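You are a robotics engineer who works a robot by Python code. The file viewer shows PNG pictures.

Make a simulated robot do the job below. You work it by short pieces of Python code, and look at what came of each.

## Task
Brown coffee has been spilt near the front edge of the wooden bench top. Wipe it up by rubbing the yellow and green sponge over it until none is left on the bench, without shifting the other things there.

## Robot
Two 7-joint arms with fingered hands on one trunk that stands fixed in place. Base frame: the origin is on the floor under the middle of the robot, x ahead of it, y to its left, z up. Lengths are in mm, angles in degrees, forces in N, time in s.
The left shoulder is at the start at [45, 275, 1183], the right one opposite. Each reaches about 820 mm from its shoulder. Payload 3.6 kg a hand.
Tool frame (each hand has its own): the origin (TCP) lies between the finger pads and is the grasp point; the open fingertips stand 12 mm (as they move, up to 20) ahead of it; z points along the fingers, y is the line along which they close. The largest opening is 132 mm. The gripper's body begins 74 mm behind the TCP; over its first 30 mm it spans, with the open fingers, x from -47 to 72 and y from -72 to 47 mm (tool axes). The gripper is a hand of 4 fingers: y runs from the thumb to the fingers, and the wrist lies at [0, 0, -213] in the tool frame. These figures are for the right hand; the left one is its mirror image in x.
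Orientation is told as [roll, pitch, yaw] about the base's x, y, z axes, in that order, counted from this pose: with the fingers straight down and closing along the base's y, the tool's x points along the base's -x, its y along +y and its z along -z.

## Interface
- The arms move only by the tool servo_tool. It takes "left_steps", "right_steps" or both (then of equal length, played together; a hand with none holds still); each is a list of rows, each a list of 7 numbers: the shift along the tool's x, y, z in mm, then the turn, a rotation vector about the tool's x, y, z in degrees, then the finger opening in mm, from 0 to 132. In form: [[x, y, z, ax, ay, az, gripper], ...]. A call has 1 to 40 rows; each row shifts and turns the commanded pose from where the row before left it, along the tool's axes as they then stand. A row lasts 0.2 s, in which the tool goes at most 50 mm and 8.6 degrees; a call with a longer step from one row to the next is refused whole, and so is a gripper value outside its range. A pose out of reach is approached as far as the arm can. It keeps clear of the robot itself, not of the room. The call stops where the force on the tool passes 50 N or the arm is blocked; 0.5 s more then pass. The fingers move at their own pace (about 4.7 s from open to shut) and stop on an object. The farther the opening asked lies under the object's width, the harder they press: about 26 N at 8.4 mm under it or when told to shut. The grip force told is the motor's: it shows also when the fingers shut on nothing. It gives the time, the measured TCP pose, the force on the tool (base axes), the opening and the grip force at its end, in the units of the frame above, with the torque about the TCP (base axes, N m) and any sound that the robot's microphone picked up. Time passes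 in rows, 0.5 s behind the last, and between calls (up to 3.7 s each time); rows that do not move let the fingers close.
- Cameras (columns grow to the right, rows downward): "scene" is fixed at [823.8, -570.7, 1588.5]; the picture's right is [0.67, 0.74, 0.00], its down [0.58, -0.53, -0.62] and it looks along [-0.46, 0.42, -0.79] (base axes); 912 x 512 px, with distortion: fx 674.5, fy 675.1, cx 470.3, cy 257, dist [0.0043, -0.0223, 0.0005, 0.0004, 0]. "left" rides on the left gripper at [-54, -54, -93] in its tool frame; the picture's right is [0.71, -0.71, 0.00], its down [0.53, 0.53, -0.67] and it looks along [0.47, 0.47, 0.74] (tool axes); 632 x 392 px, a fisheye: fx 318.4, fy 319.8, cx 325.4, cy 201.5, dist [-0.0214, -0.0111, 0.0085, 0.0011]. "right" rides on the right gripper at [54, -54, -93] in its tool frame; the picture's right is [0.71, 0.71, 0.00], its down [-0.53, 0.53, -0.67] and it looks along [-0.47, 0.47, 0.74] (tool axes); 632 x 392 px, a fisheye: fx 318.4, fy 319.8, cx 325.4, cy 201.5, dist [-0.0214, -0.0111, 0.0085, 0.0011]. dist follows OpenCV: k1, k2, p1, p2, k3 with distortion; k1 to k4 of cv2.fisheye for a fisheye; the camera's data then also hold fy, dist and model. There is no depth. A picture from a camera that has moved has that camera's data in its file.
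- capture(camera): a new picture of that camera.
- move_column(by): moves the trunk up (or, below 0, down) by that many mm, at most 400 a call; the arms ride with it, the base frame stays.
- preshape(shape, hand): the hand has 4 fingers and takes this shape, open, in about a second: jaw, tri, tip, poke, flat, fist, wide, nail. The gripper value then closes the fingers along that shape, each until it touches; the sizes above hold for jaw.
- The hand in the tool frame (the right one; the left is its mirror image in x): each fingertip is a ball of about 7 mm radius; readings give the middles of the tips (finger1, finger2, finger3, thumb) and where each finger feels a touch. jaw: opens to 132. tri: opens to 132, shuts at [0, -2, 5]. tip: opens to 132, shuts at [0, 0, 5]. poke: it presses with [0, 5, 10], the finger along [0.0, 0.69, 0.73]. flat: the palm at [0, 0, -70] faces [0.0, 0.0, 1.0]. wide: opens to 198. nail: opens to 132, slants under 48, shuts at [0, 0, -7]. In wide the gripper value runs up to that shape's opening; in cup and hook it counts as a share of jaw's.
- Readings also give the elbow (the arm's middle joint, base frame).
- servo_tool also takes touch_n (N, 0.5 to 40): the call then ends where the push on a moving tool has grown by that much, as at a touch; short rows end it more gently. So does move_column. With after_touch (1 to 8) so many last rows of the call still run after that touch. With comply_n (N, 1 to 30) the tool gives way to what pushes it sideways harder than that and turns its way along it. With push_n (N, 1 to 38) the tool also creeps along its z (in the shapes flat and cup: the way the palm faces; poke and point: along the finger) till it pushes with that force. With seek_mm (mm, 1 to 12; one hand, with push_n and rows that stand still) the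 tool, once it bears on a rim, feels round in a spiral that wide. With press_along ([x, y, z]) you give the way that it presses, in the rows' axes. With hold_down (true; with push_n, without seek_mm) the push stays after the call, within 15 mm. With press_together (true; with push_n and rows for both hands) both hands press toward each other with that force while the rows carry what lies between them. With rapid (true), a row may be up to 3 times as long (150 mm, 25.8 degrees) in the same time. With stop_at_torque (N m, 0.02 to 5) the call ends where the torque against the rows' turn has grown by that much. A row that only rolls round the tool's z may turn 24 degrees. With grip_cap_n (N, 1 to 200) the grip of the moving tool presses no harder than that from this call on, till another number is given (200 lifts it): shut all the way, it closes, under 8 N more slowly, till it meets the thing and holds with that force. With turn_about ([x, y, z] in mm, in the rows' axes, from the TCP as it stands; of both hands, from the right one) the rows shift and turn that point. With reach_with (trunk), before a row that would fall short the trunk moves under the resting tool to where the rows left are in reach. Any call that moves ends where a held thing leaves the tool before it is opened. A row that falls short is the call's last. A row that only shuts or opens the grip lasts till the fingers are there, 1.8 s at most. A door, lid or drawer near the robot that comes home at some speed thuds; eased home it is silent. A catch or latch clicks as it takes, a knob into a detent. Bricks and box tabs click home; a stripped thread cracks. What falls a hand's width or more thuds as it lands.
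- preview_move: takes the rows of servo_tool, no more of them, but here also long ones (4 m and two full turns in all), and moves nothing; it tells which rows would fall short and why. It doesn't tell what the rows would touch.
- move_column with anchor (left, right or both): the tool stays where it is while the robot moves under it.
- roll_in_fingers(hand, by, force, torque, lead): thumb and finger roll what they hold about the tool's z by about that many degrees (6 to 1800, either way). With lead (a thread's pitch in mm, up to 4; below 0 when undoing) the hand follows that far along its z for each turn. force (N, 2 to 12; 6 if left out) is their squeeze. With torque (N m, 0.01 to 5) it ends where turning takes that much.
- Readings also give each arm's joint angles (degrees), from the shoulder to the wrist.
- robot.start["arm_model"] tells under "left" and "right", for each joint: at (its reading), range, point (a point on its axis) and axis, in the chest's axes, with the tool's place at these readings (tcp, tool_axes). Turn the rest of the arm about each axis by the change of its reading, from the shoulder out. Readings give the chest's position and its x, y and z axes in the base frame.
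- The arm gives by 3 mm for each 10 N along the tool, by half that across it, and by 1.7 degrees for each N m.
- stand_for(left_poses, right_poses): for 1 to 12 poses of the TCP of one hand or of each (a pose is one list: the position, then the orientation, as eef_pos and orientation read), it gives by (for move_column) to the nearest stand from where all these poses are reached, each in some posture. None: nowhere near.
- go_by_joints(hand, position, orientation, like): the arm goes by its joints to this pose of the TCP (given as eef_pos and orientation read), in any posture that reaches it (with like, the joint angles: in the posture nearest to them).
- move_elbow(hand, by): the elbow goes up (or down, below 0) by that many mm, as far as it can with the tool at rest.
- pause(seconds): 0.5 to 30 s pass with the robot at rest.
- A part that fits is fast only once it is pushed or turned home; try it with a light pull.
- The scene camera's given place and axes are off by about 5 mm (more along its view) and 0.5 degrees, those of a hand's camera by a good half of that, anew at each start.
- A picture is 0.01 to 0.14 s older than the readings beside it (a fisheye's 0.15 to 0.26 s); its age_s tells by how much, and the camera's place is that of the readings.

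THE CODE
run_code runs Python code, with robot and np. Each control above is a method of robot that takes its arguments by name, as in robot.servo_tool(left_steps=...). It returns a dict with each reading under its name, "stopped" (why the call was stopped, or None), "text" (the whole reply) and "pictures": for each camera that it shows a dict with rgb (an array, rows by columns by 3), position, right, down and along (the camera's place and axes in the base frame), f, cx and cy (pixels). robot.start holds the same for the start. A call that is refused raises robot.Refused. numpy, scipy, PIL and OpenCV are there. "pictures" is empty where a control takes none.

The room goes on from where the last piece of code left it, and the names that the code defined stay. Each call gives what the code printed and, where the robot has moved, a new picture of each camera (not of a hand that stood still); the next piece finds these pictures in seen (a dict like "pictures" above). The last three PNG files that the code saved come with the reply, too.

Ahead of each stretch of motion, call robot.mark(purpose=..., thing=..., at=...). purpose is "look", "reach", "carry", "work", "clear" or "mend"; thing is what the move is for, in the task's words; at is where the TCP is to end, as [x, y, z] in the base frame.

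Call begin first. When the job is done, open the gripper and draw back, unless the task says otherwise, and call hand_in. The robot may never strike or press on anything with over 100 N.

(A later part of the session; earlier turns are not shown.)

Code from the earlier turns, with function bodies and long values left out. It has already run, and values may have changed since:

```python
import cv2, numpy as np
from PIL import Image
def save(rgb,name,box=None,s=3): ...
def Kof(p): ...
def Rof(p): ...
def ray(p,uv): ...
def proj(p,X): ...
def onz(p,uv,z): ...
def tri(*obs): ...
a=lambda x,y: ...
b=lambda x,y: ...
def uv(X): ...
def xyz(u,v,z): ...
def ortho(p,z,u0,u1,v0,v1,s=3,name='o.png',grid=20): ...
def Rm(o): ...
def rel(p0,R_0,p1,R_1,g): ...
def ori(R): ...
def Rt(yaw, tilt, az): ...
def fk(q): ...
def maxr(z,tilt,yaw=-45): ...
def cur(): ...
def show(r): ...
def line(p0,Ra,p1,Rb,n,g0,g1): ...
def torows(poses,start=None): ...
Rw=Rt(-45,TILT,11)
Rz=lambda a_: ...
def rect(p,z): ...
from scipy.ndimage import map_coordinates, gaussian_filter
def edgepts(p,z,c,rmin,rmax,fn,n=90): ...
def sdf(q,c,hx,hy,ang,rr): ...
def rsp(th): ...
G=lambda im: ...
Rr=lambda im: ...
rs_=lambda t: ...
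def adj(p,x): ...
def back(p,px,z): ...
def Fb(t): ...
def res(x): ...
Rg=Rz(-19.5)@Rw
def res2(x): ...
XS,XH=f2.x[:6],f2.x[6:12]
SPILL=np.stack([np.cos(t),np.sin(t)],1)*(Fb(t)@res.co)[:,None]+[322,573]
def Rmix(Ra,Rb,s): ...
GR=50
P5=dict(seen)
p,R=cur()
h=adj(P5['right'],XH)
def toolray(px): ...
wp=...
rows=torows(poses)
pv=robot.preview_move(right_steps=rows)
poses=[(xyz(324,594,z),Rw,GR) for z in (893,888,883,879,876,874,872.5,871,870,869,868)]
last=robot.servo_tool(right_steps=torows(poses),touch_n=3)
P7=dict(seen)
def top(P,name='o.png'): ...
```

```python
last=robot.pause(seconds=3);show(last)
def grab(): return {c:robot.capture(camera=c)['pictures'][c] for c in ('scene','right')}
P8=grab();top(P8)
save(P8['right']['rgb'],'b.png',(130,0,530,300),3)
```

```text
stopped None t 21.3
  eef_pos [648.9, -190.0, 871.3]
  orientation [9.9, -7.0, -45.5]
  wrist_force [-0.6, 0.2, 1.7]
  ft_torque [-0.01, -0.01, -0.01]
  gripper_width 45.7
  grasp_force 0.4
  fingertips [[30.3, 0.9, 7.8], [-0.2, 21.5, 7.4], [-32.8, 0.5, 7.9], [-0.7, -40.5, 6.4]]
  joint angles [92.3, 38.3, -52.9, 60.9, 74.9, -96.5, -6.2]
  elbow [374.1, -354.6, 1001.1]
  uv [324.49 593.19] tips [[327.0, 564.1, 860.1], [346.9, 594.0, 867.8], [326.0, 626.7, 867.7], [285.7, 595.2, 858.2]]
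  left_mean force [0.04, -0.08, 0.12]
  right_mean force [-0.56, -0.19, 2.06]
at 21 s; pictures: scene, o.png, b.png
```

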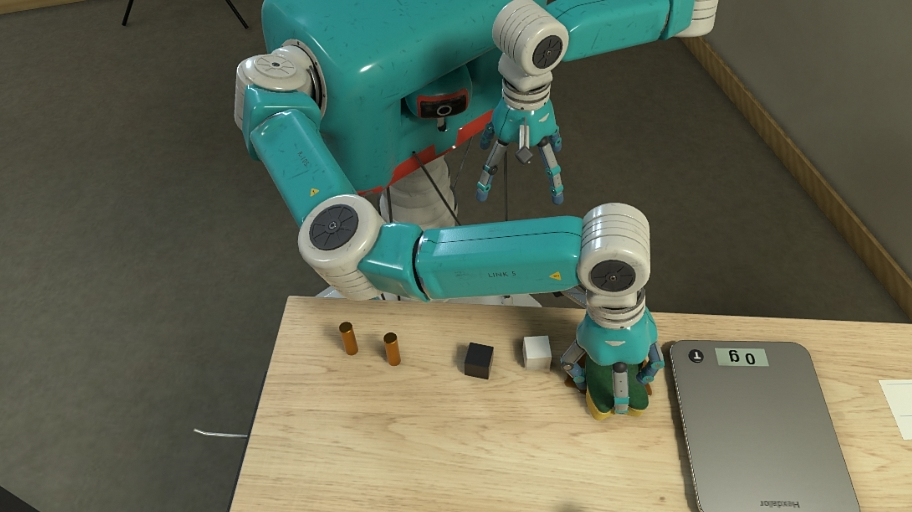

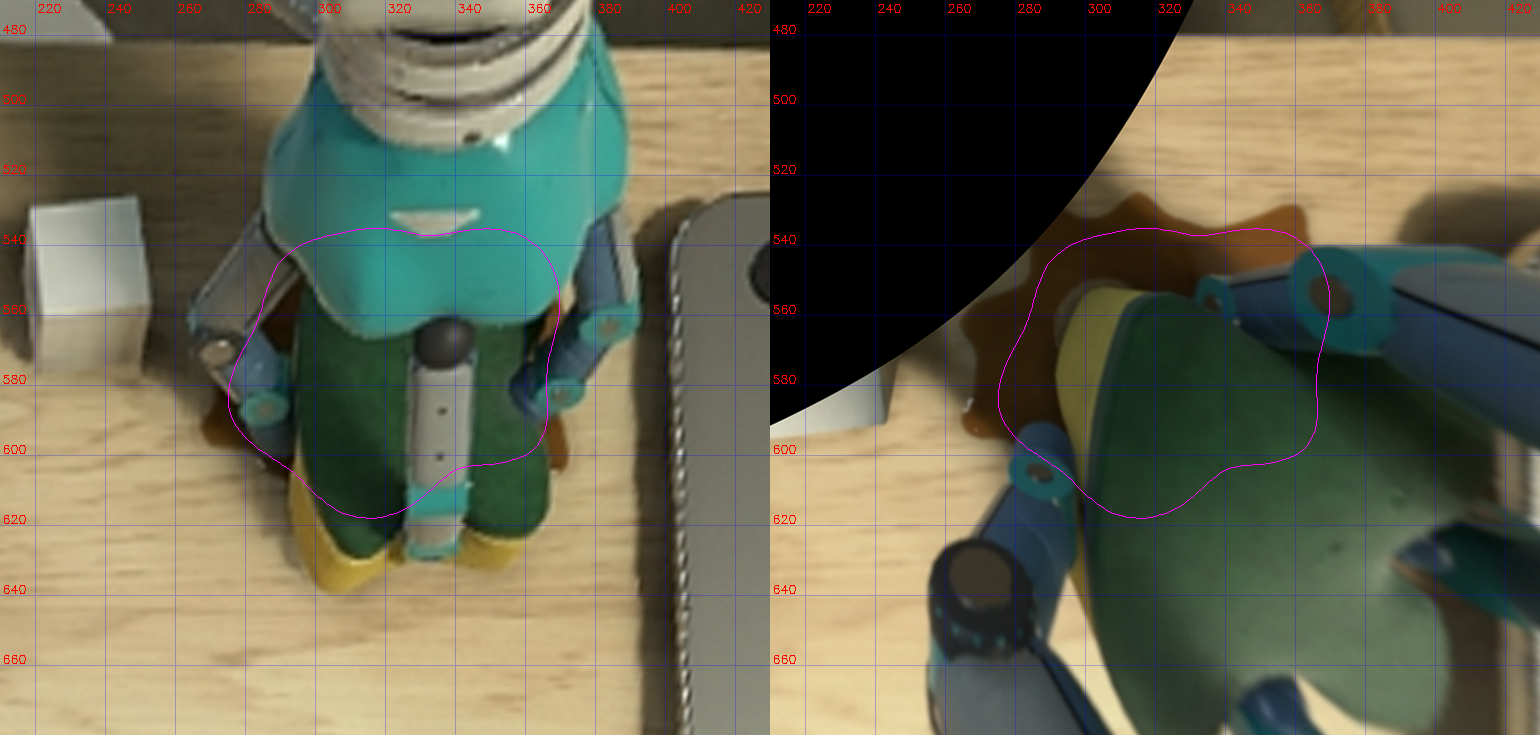

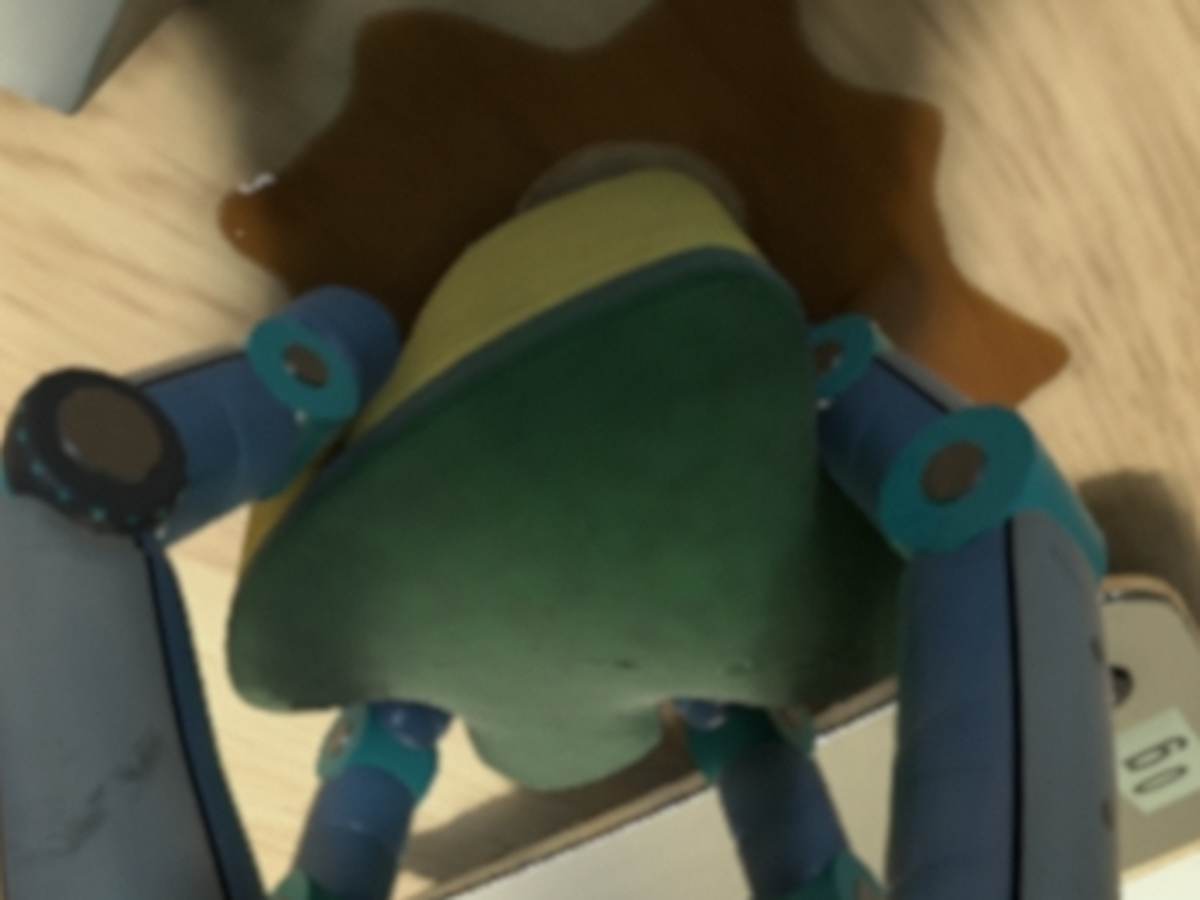

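```python
Rw9=Rt(-45,9,11)
def ok(q,R_): return robot.preview_move(right_steps=torows([(xyz(*q),R_,50)]))['text'].startswith('every')
for R_ in (Rw,Rw9): print([(q,ok(q+(871,),R_)) for q in [(350,560),(350,575),(350,590),(350,605),(350,620),(320,620),(320,640),(300,660)]])
poses=[]
N=36
for i in range(1,N+1):
    s=i/N;th=2*np.pi*i/9
    poses.append((xyz(324.5+(3+6*s)*np.sin(th)*min(1,i/3),593-6*s+(4+12*s)*np.cos(th)*min(1,i/3),871),Rmix(Rw,Rw9,min(1,i/9)),GR))
rows=torows(poses);pv=robot.preview_move(right_steps=rows);print(pv['text'])
if pv['text'].startswith('every'):
    robot.mark(purpose='work',thing='spilt coffee',at=[float(x) for x in poses[-1][0]])
    last=robot.servo_tool(right_steps=rows);show(last)
    P9=grab();top(P9)
```

```text
[((350, 560), True), ((350, 575), True), ((350, 590), True), ((350, 605), True), ((350, 620), True), ((320, 620), True), ((320, 640), True), ((300, 660), True)]
[((350, 560), True), ((350, 575), True), ((350, 590), True), ((350, 605), True), ((350, 620), True), ((320, 620), True), ((320, 640), True), ((300, 660), True)]
every row is in reach
right fingertips at the last pose, as now bent (base frame): [[636.0, -175.0, 859.0], [671.0, -182.0, 865.0], [679.0, -219.0, 864.0], [629.0, -225.0, 858.0]]
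stopped None t 28.9
  eef_pos [655.6, -198.1, 870.6]
  orientation [7.6, -5.0, -45.4]
  wrist_force [-1.4, 0.5, 2.4]
  ft_torque [0.0, 0.0, -0.01]
  gripper_width 46.1
  grasp_force 0.5
  fingertips [[31.1, 0.2, 8.9], [-0.2, 21.5, 7.4], [-32.8, 0.5, 7.9], [-0.7, -40.5, 6.4]]
  joint angles [93.3, 35.9, -51.6, 53.6, 74.4, -98.7, -10.7]
  elbow [376.8, -343.6, 1005.6]
  uv [323.5  603.66] tips [[325.1, 573.5, 859.1], [345.8, 604.4, 866.1], [324.8, 637.0, 865.7], [284.2, 605.1, 859.0]]
  right joints allow a turn about the tool's z of [190.0, -160.0]
at 29 s; pictures: scene, right, o.png
```

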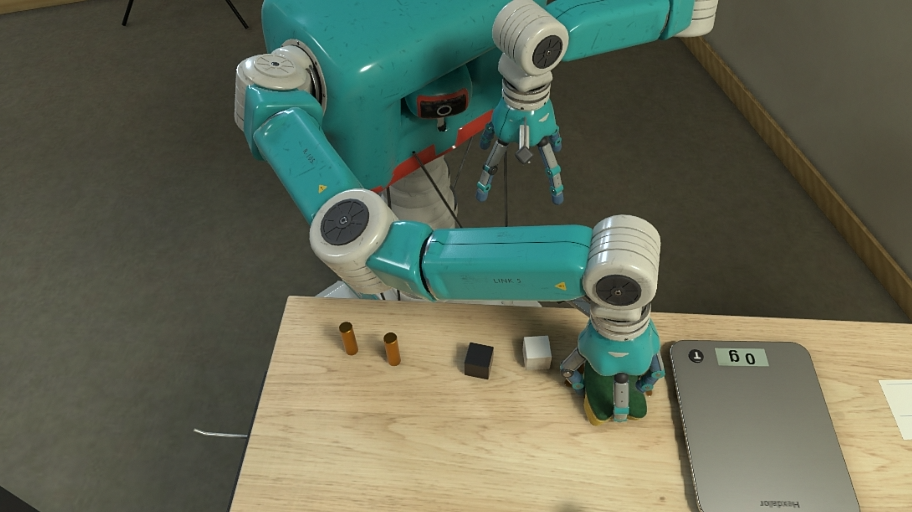

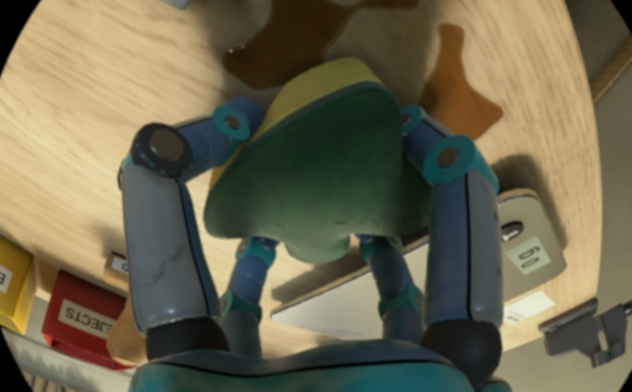

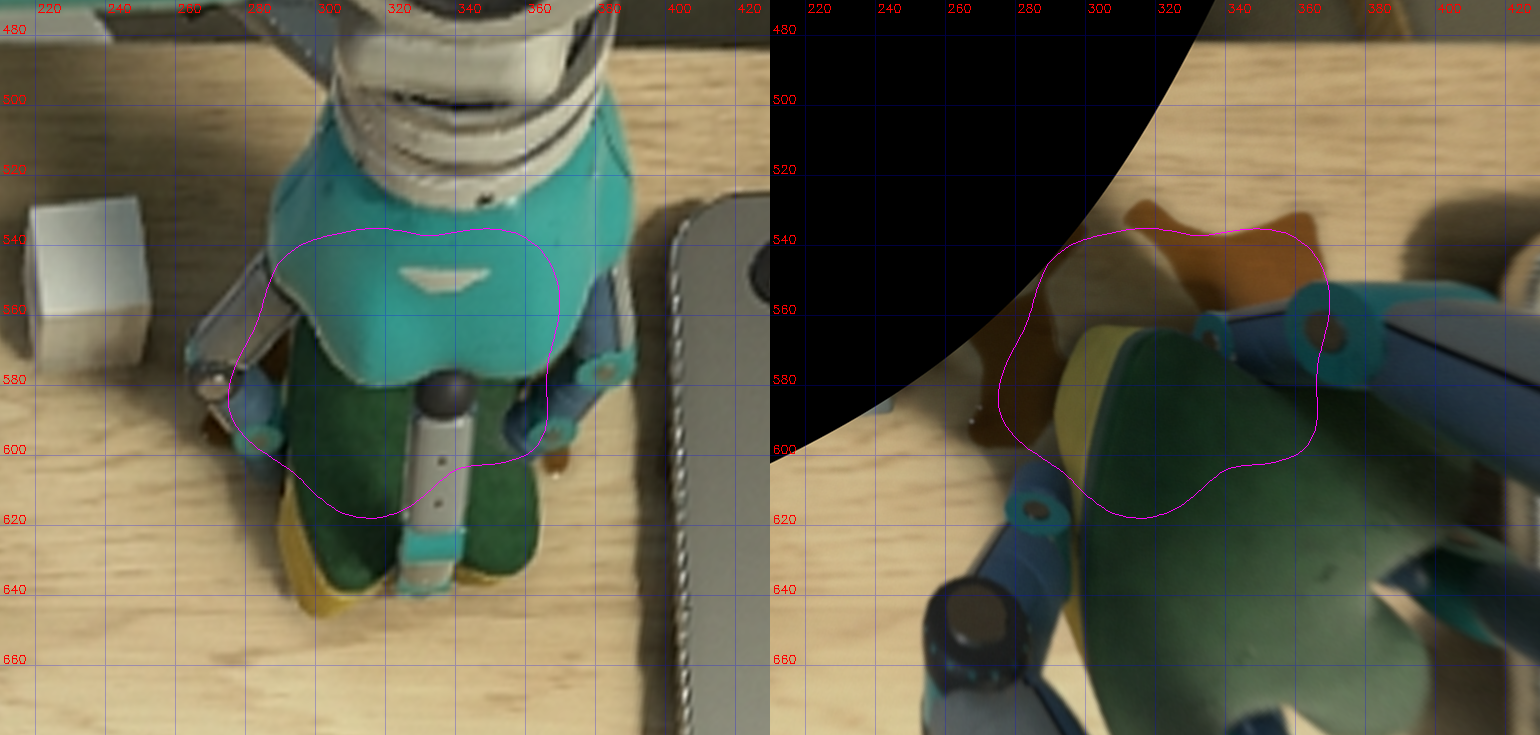

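```python
Rw4=Rt(-45,4,11)
poses=[];N=40
for i in range(1,N+1):
    s=i/N;th=2*np.pi*i/10;k=min(1,i/10)
    uc=323.5+22*s;vc=586-15*min(1,i/15)
    poses.append((xyz(uc+5*np.sin(th),vc+(18+3*k)*np.cos(th),870.6-1.3*k),Rmix(Rw9,Rw4,k),GR))
rows=torows(poses);pv=robot.preview_move(right_steps=rows);print(pv['text'])
if pv['text'].startswith('every'):
    robot.mark(purpose='work',thing='spilt coffee',at=[float(x) for x in poses[-1][0]])
    last=robot.servo_tool(right_steps=rows);show(last)
    P10=grab();top(P10)
```

```text
every row is in reach
right fingertips at the last pose, as now bent (base frame): [[641.0, -151.0, 859.0], [678.0, -158.0, 863.0], [686.0, -195.0, 862.0], [635.0, -201.0, 860.0]]
stopped None t 37.1
  eef_pos [660.9, -170.5, 870.7]
  orientation [3.5, -2.1, -44.8]
  wrist_force [-2.2, 1.1, 4.0]
  ft_torque [-0.01, -0.03, 0.03]
  gripper_width 46.1
  grasp_force 1.1
  fingertips [[31.1, 0.2, 8.9], [-0.2, 21.5, 7.4], [-31.5, -0.2, 8.0], [-0.7, -40.5, 6.4]]
  joint angles [100.2, 26.2, -55.5, 33.6, 76.5, -99.6, -18.3]
  elbow [382.3, -279.5, 1020.3]
  uv [346.77 587.89] tips [[347.4, 557.1, 860.7], [368.7, 588.2, 864.6], [347.2, 619.7, 863.9], [306.7, 589.1, 861.9]]
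  right joints allow a turn about the tool's z of [190.0, -150.0]
at 37 s; pictures: scene, right, o.png
```

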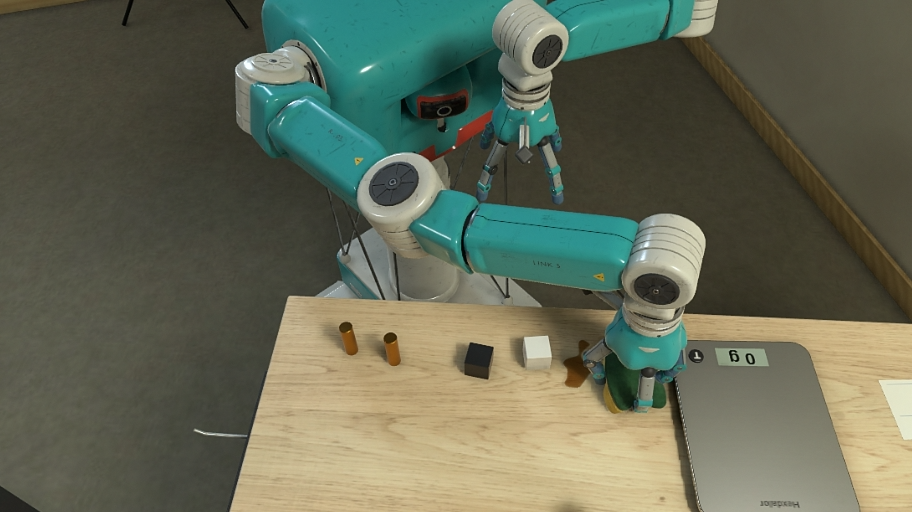

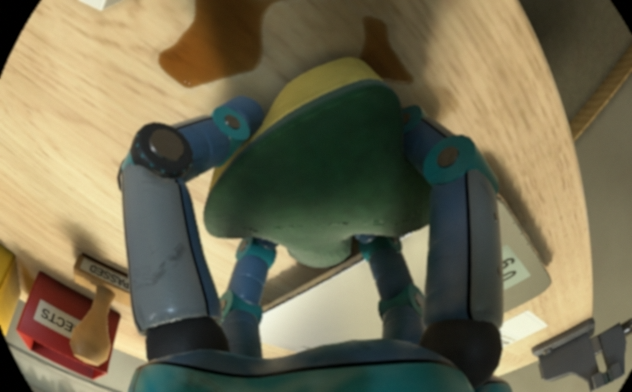

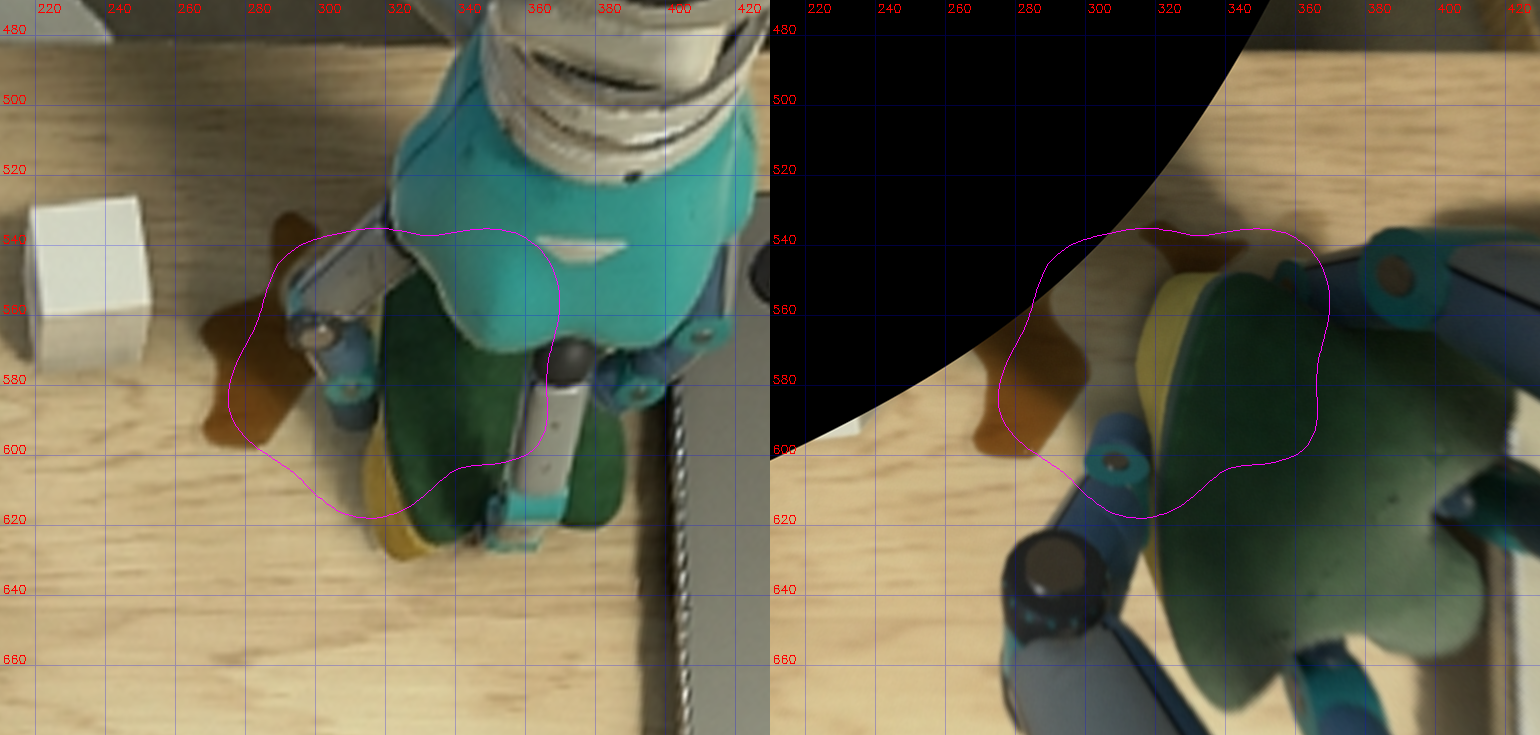

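```python
poses=[];N=40
Rw7=Rt(-45,7.5,11)
for i in range(1,N+1):
    s=i/N;th=2*np.pi*i/10
    uc=np.interp(i,[0,14,40],[346.5,346,322]);vc=np.interp(i,[0,6,20,40],[568,543,541,552]);k=np.interp(i,[12,28],[0,1])
    poses.append((xyz(uc+4*np.sin(th),vc+20*np.cos(th),np.interp(i,[0,4],[870.7,869.7])),Rmix(Rw4,Rw7,k),GR))
rows=torows(poses);pv=robot.preview_move(right_steps=rows);print(pv['text'])
if pv['text'].startswith('every'):
    robot.mark(purpose='work',thing='spilt coffee',at=[float(x) for x in poses[-1][0]])
    last=robot.servo_tool(right_steps=rows);show(last)
    P11=grab();top(P11)
```

```text
every row is in reach
right fingertips at the last pose, as now bent (base frame): [[613.0, -157.0, 857.0], [650.0, -164.0, 863.0], [657.0, -201.0, 862.0], [607.0, -207.0, 857.0]]
stopped None t 45.4
  eef_pos [633.2, -177.5, 869.8]
  orientation [6.0, -4.1, -45.2]
  wrist_force [-0.8, 1.8, 3.8]
  ft_torque [-0.05, -0.02, 0.01]
  gripper_width 45.9
  grasp_force 0.3
  fingertips [[31.1, 0.2, 8.9], [-0.2, 21.5, 7.4], [-31.5, -0.2, 8.0], [-0.7, -40.5, 6.4]]
  joint angles [92.8, 35.8, -51.9, 59.2, 75.9, -101.2, -5.2]
  elbow [377.8, -341.8, 1000.0]
  uv [322.23 573.25] tips [[323.5, 542.9, 858.8], [344.4, 573.9, 864.7], [322.8, 605.2, 864.1], [282.6, 574.6, 859.3]]
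  right joints allow a turn about the tool's z of [180.0, -160.0]
at 45 s; pictures: scene, right, o.png
```

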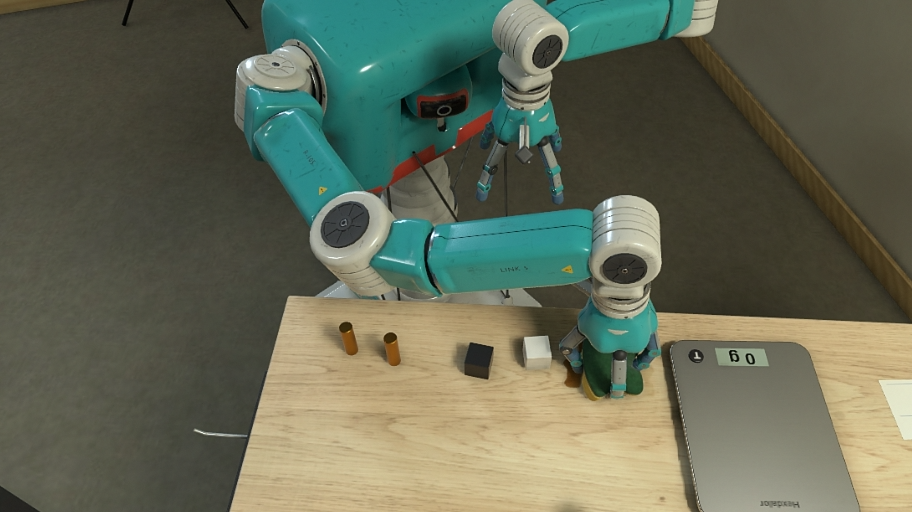

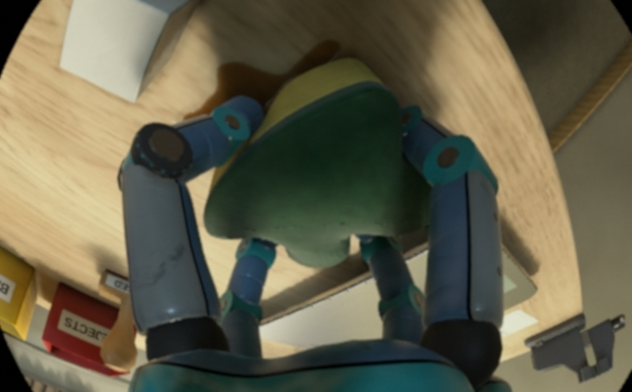

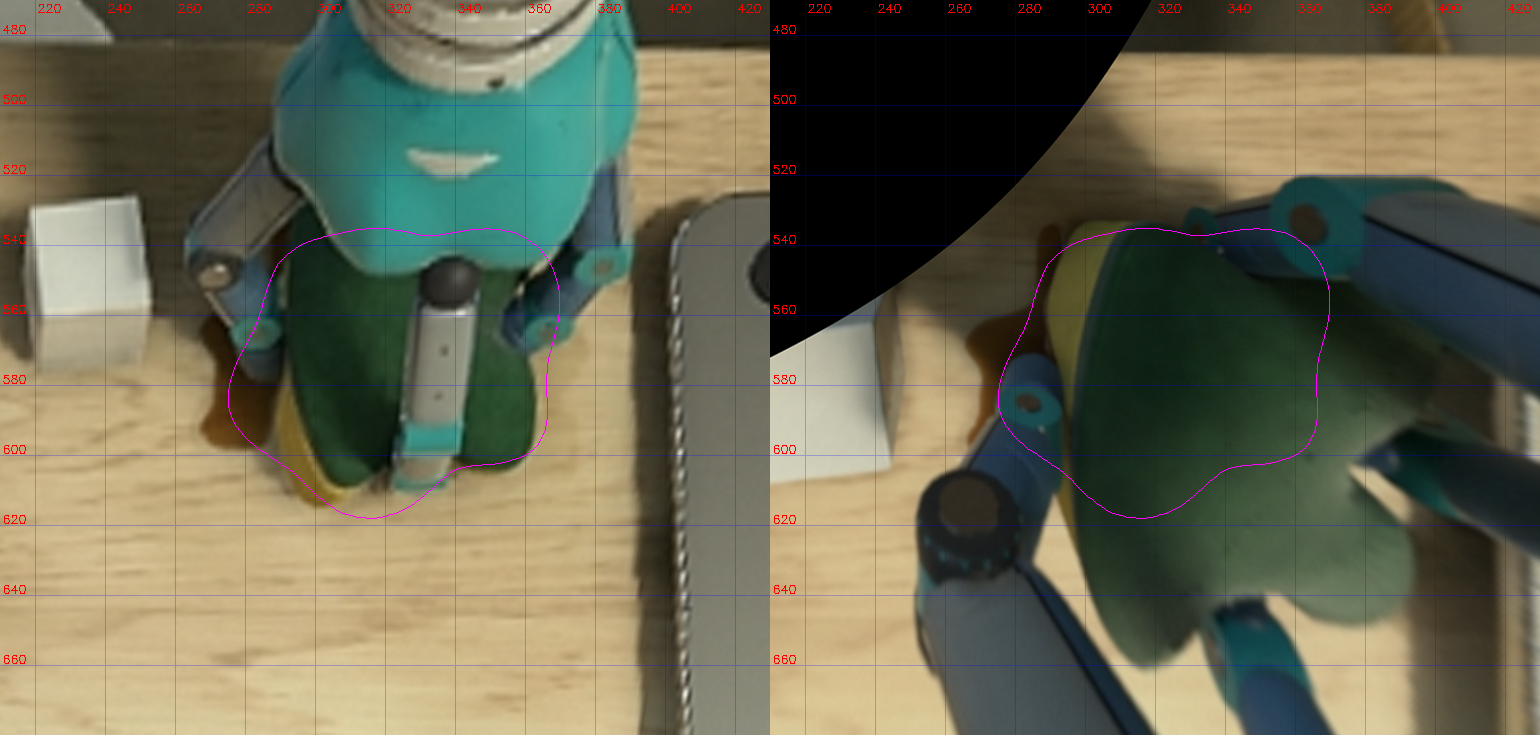

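```python
h=adj(P11['right'],XH);p,R=cur()
print([ (uv(onz(h,q,z))-uv(p)) for q,z in [((378,87),880),((360,85),880),((350,58),851),((330,60),851),((350,58),856)]])
poses=[];N=40
for i in range(1,N+1):
    th=2*np.pi*(i-4)/12;k=min(1,i/8)
    uc=np.interp(i,[0,6,26,40],[322.3,324,308,307]);vc=np.interp(i,[0,20,30],[568,570,582]);av=np.interp(i,[0,20,30],[34,36,27])
    v=vc+av*np.cos(th) if i>=4 else [579,589,598][i-1]
    poses.append((xyz(uc,v,869.8),Rz(45*k)@Rmix(Rw7,Rw9,k),GR))
rows=torows(poses);pv=robot.preview_move(right_steps=rows);print(pv['text'])
if pv['text'].startswith('every'):
    robot.mark(purpose='work',thing='spilt coffee',at=[float(x) for x in poses[-1][0]])
    last=robot.servo_tool(right_steps=rows);show(last)
    P12=grab();top(P12)
```

```text
[array([-24.7 , -44.68]), array([-28.4 , -41.67]), array([-24.7 , -38.43]), array([-28.95, -33.07]), array([-26.63, -39.57])]
every row is in reach
right fingertips at the last pose, as now bent (base frame): [[618.0, -214.0, 857.0], [649.0, -193.0, 863.0], [680.0, -214.0, 862.0], [649.0, -254.0, 856.0]]
stopped None t 53.8
  eef_pos [649.3, -214.4, 869.4]
  orientation [7.6, -5.2, -0.2]
  wrist_force [-1.4, 0.7, 3.3]
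  ft_torque [0.03, -0.03, 0.01]
  gripper_width 45.9
  grasp_force 0.5
  fingertips [[31.1, 0.2, 8.9], [-0.2, 21.5, 7.4], [-32.7, 0.5, 8.4], [-0.6, -39.4, 6.2]]
  joint angles [92.5, 38.8, -51.3, 51.5, 81.5, -98.4, -59.3]
  elbow [372.9, -357.3, 1002.1]
  uv [307.52 610.73] tips [[287.2, 588.3, 857.8], [323.8, 595.5, 864.9], [332.1, 633.2, 864.1], [281.5, 638.8, 858.1]]
  right joints allow a turn about the tool's z of [230.0, -110.0]
at 54 s; pictures: scene, right, o.png
```

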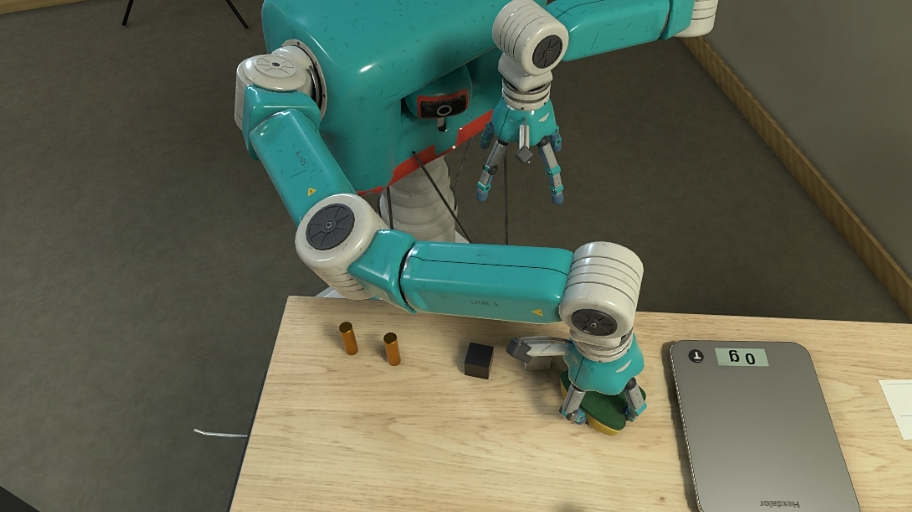

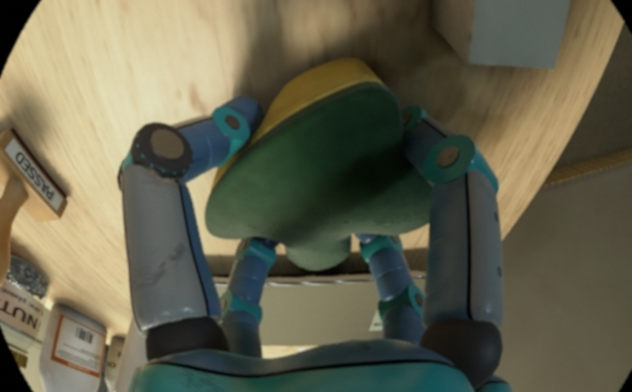

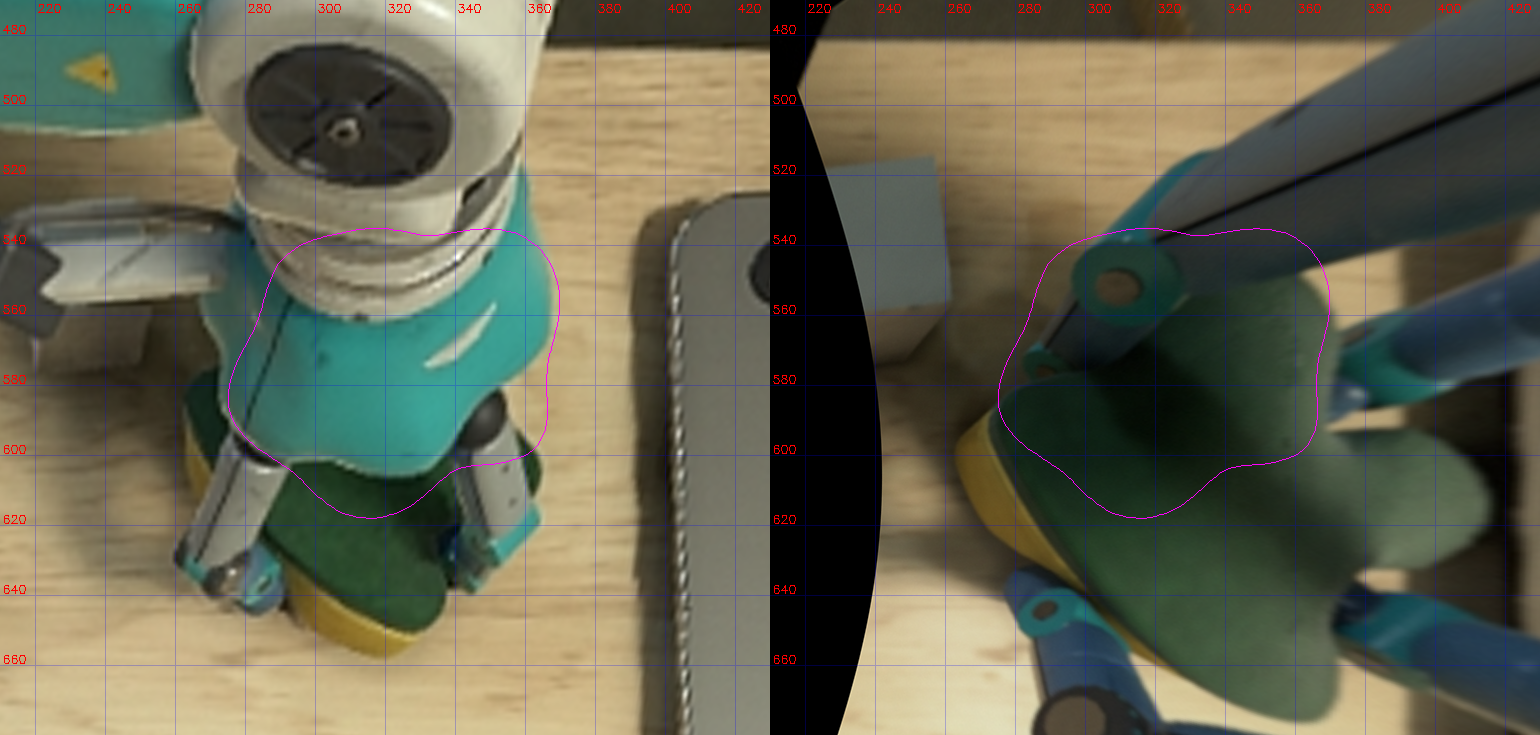

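```python
def enh(P,cam,name,box=(230,400,490,650),s=5):
    p_=adj(P[cam],XH if cam=='right' else XS)
    raw=ortho(p_,850,*box,s,None,0).astype(float)
    g=gaussian_filter(raw,(3,3,0))+3
    ratio=np.log(g[...,0]/g[...,2]);im2=cv2.applyColorMap((np.clip((ratio-.2)/.7,0,1)*255).astype(np.uint8),cv2.COLORMAP_TURBO)[...,::-1].copy()
    im1=(255*(raw/255)**.55).astype(np.uint8)
    for im in (im1,im2):
        for u in range(int(np.ceil(box[0]/20))*20,box[1],20): cv2.putText(im,str(u),(int((u-box[0])*s),14),0,.45,(255,0,0));cv2.line(im,(int((u-box[0])*s),0),(int((u-box[0])*s),25),(255,0,0))
        for v in range(int(np.ceil(box[2]/20))*20,box[3],20): cv2.putText(im,str(v),(0,int((v-box[2])*s)),0,.45,(255,0,0));cv2.line(im,(0,int((v-box[2])*s)),(35,int((v-box[2])*s)),(255,0,0))
    Image.fromarray(np.hstack([im1,im2])).save(name)
def grabn(n=5):
    L=[grab() for _ in range(n)];out={}
    for c in L[0]:
        out[c]=dict(L[-1][c]);out[c]['rgb']=np.mean([l[c]['rgb'] for l in L],0).round().astype(np.uint8)
    return out
P12=grabn();enh(P12,'right','e.png',(225,335,500,640),6)
```

```text
at 54 s; pictures: e.png
```

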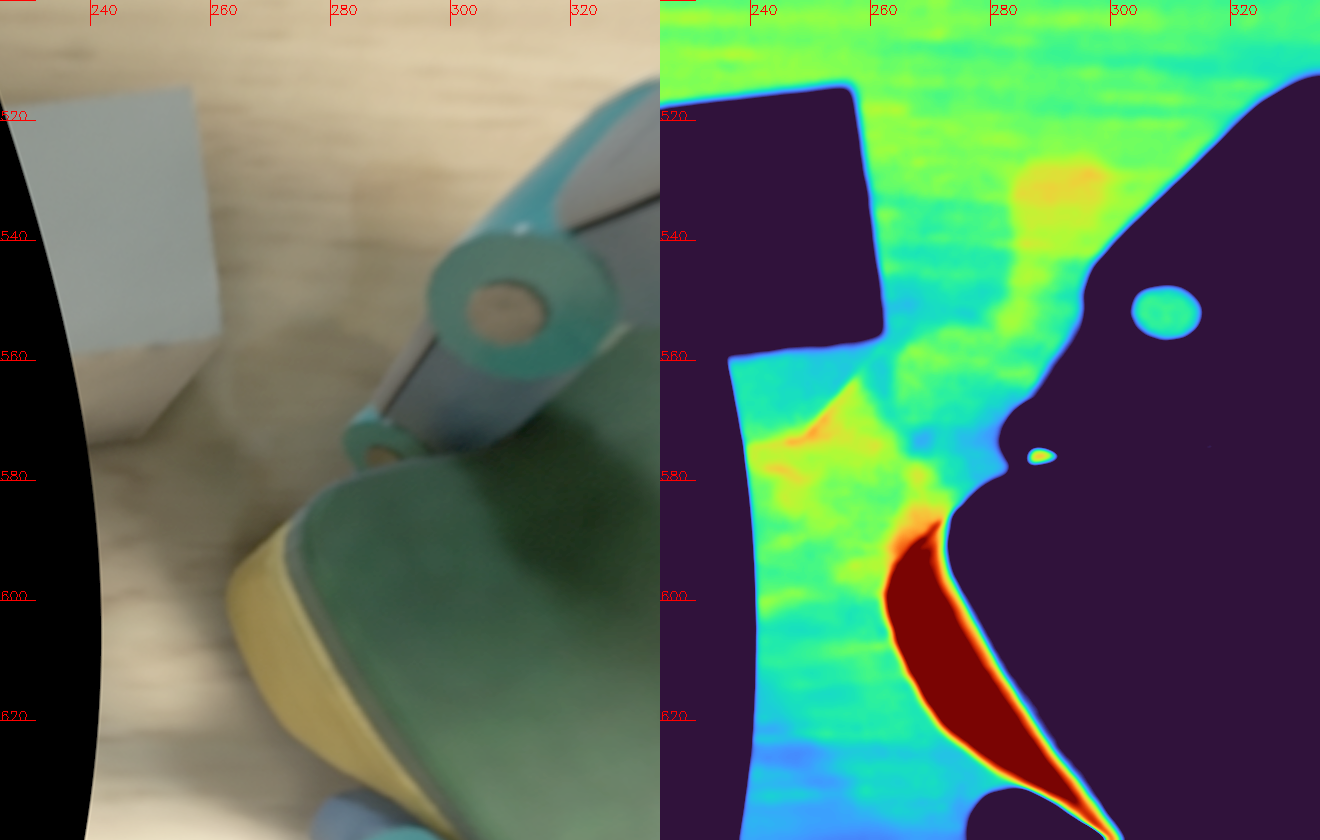

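```python
RL=Rz(45)@Rw9
poses=[];N=40
for i in range(1,N+1):
    th=2*np.pi*i/10
    v=569+44*np.cos(th)
    poses.append((xyz(np.interp(v,[525,560,590,613],[305,305,305,302]),v,869.0),RL,GR))
rows=torows(poses);pv=robot.preview_move(right_steps=rows);print(pv['text'])
if pv['text'].startswith('every'):
    robot.mark(purpose='work',thing='spilt coffee',at=[float(x) for x in poses[-1][0]])
    last=robot.servo_tool(right_steps=rows);show(last)
    P13=grabn();top(P13);enh(P13,'right','e.png',(225,335,500,640),6)
```

```text
every row is in reach
right fingertips at the last pose, as now bent (base frame): [[616.0, -219.0, 856.0], [647.0, -199.0, 863.0], [679.0, -220.0, 862.0], [647.0, -259.0, 856.0]]
stopped None t 62.3
  eef_pos [645.3, -220.2, 868.8]
  orientation [7.3, -5.0, -0.5]
  wrist_force [-2.5, 1.9, 5.4]
  ft_torque [0.02, 0.0, 0.0]
  gripper_width 45.9
  grasp_force 0.3
  fingertips [[31.1, 0.2, 8.9], [-0.2, 21.5, 7.4], [-32.7, 0.5, 8.4], [-0.6, -39.4, 6.2]]
  joint angles [91.5, 39.6, -50.2, 53.0, 81.0, -99.3, -58.8]
  elbow [370.6, -362.8, 1000.6]
  uv [300.59 612.  ] tips [[280.4, 589.5, 857.3], [316.9, 596.8, 864.2], [325.0, 634.7, 863.4], [274.4, 640.0, 857.7]]
  right_touch [[30.8, -4.9, 16.7], None, None, None]
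  right joints allow a turn about the tool's z of [230.0, -110.0]
at 62 s; pictures: scene, right, o.png, e.png
```

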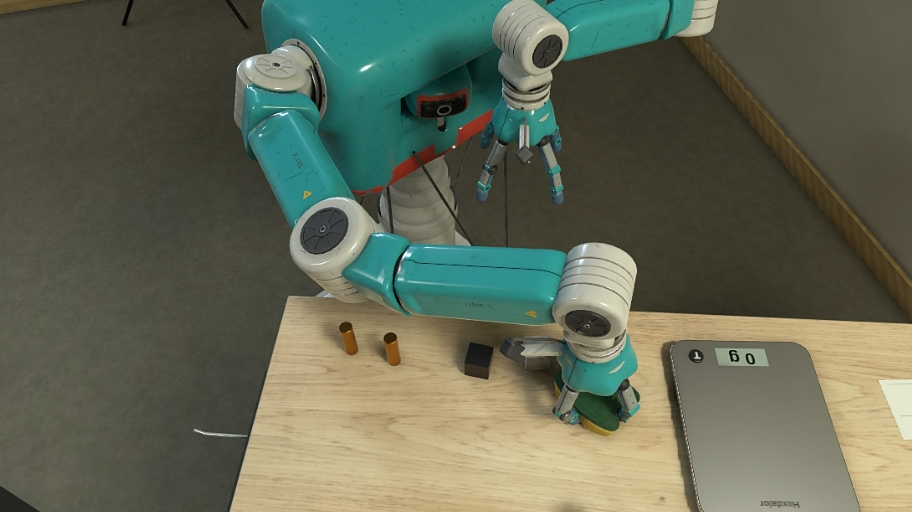

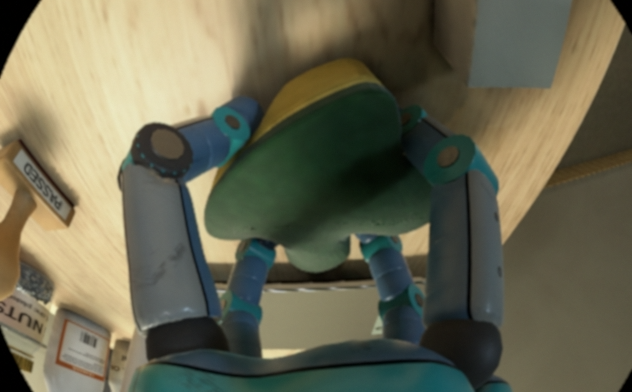

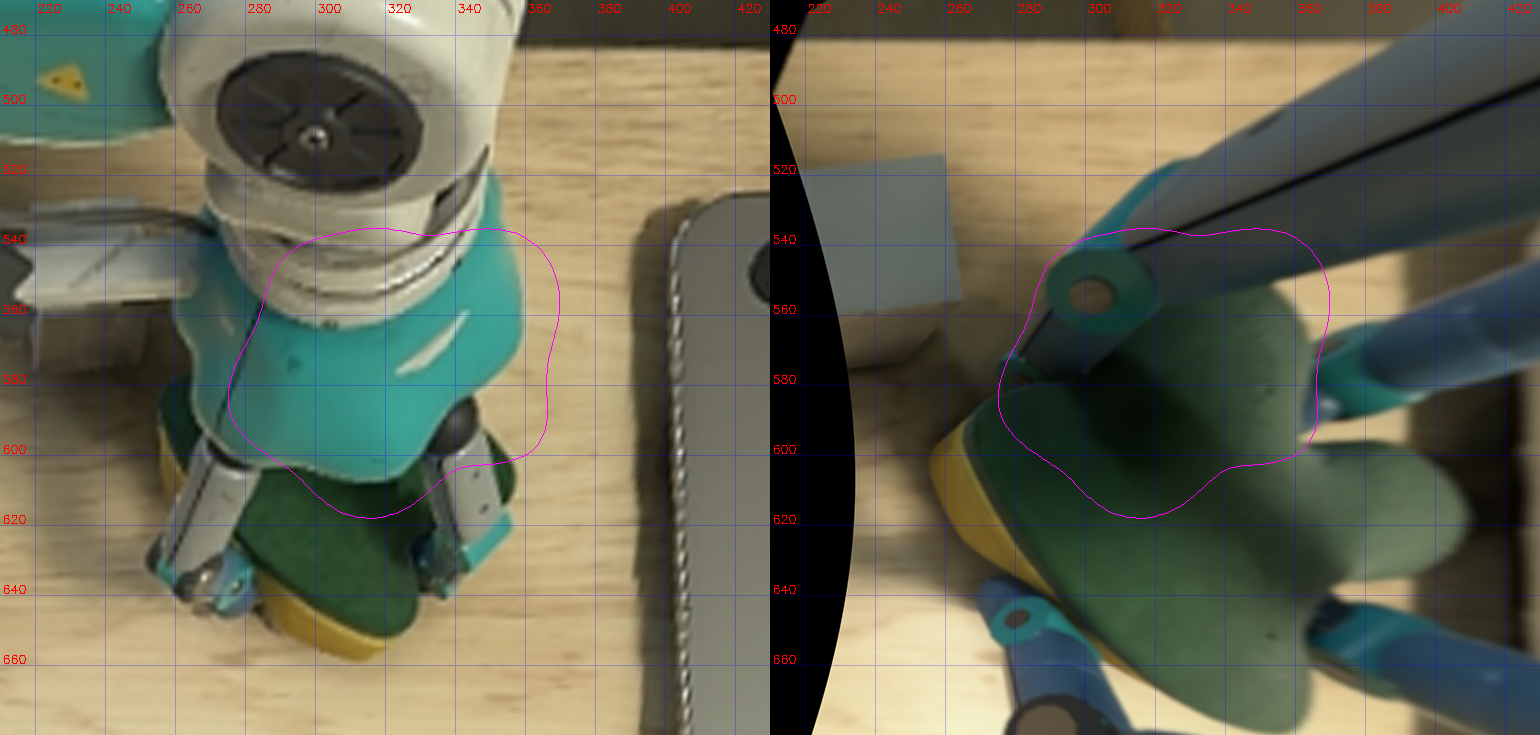

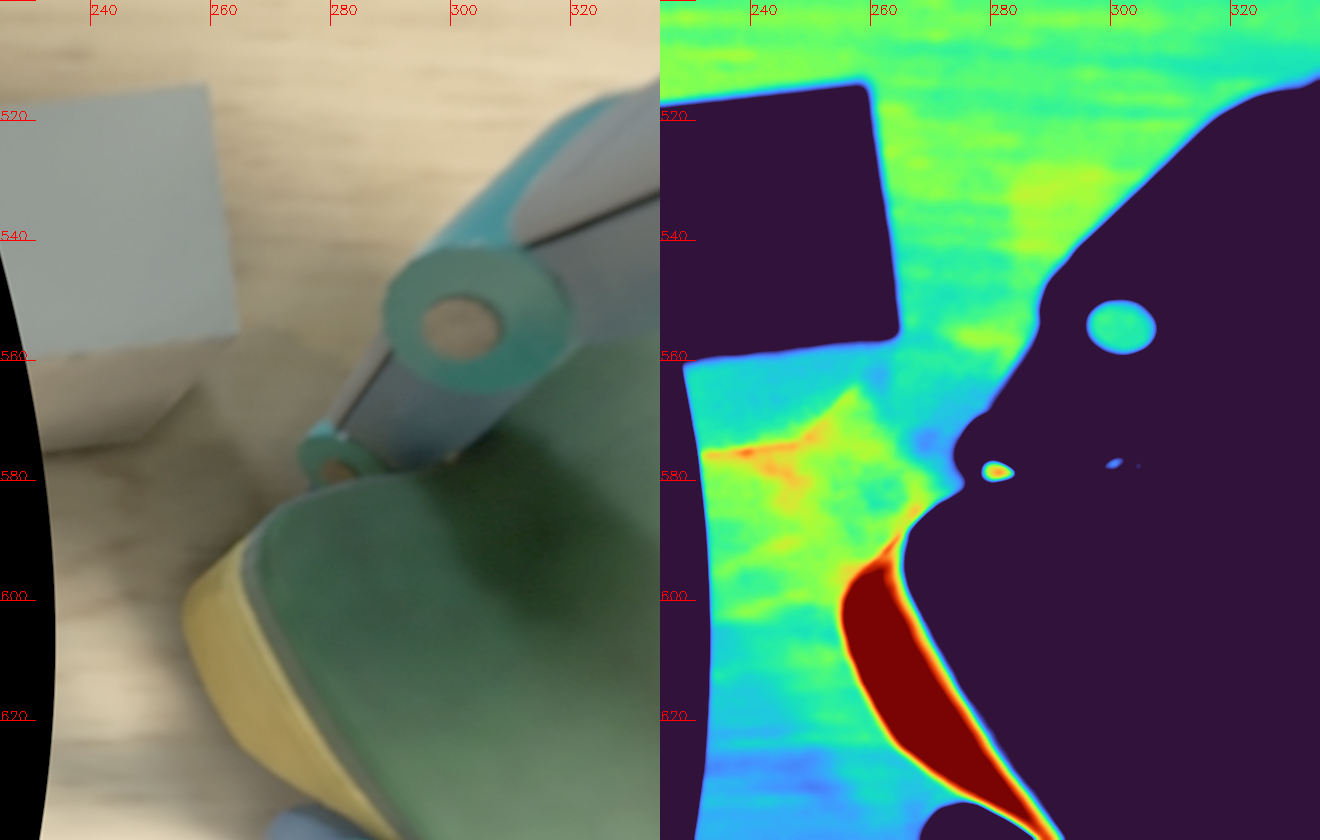

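```python
enh(P13,'scene','e.png',(280,410,500,650),5)
enh(P11,'right','e2.png',(270,410,490,600),5)
enh(P10,'right','e3.png',(270,410,490,620),5)
```

```text
at 62 s; pictures: e.png, e2.png, e3.png
```

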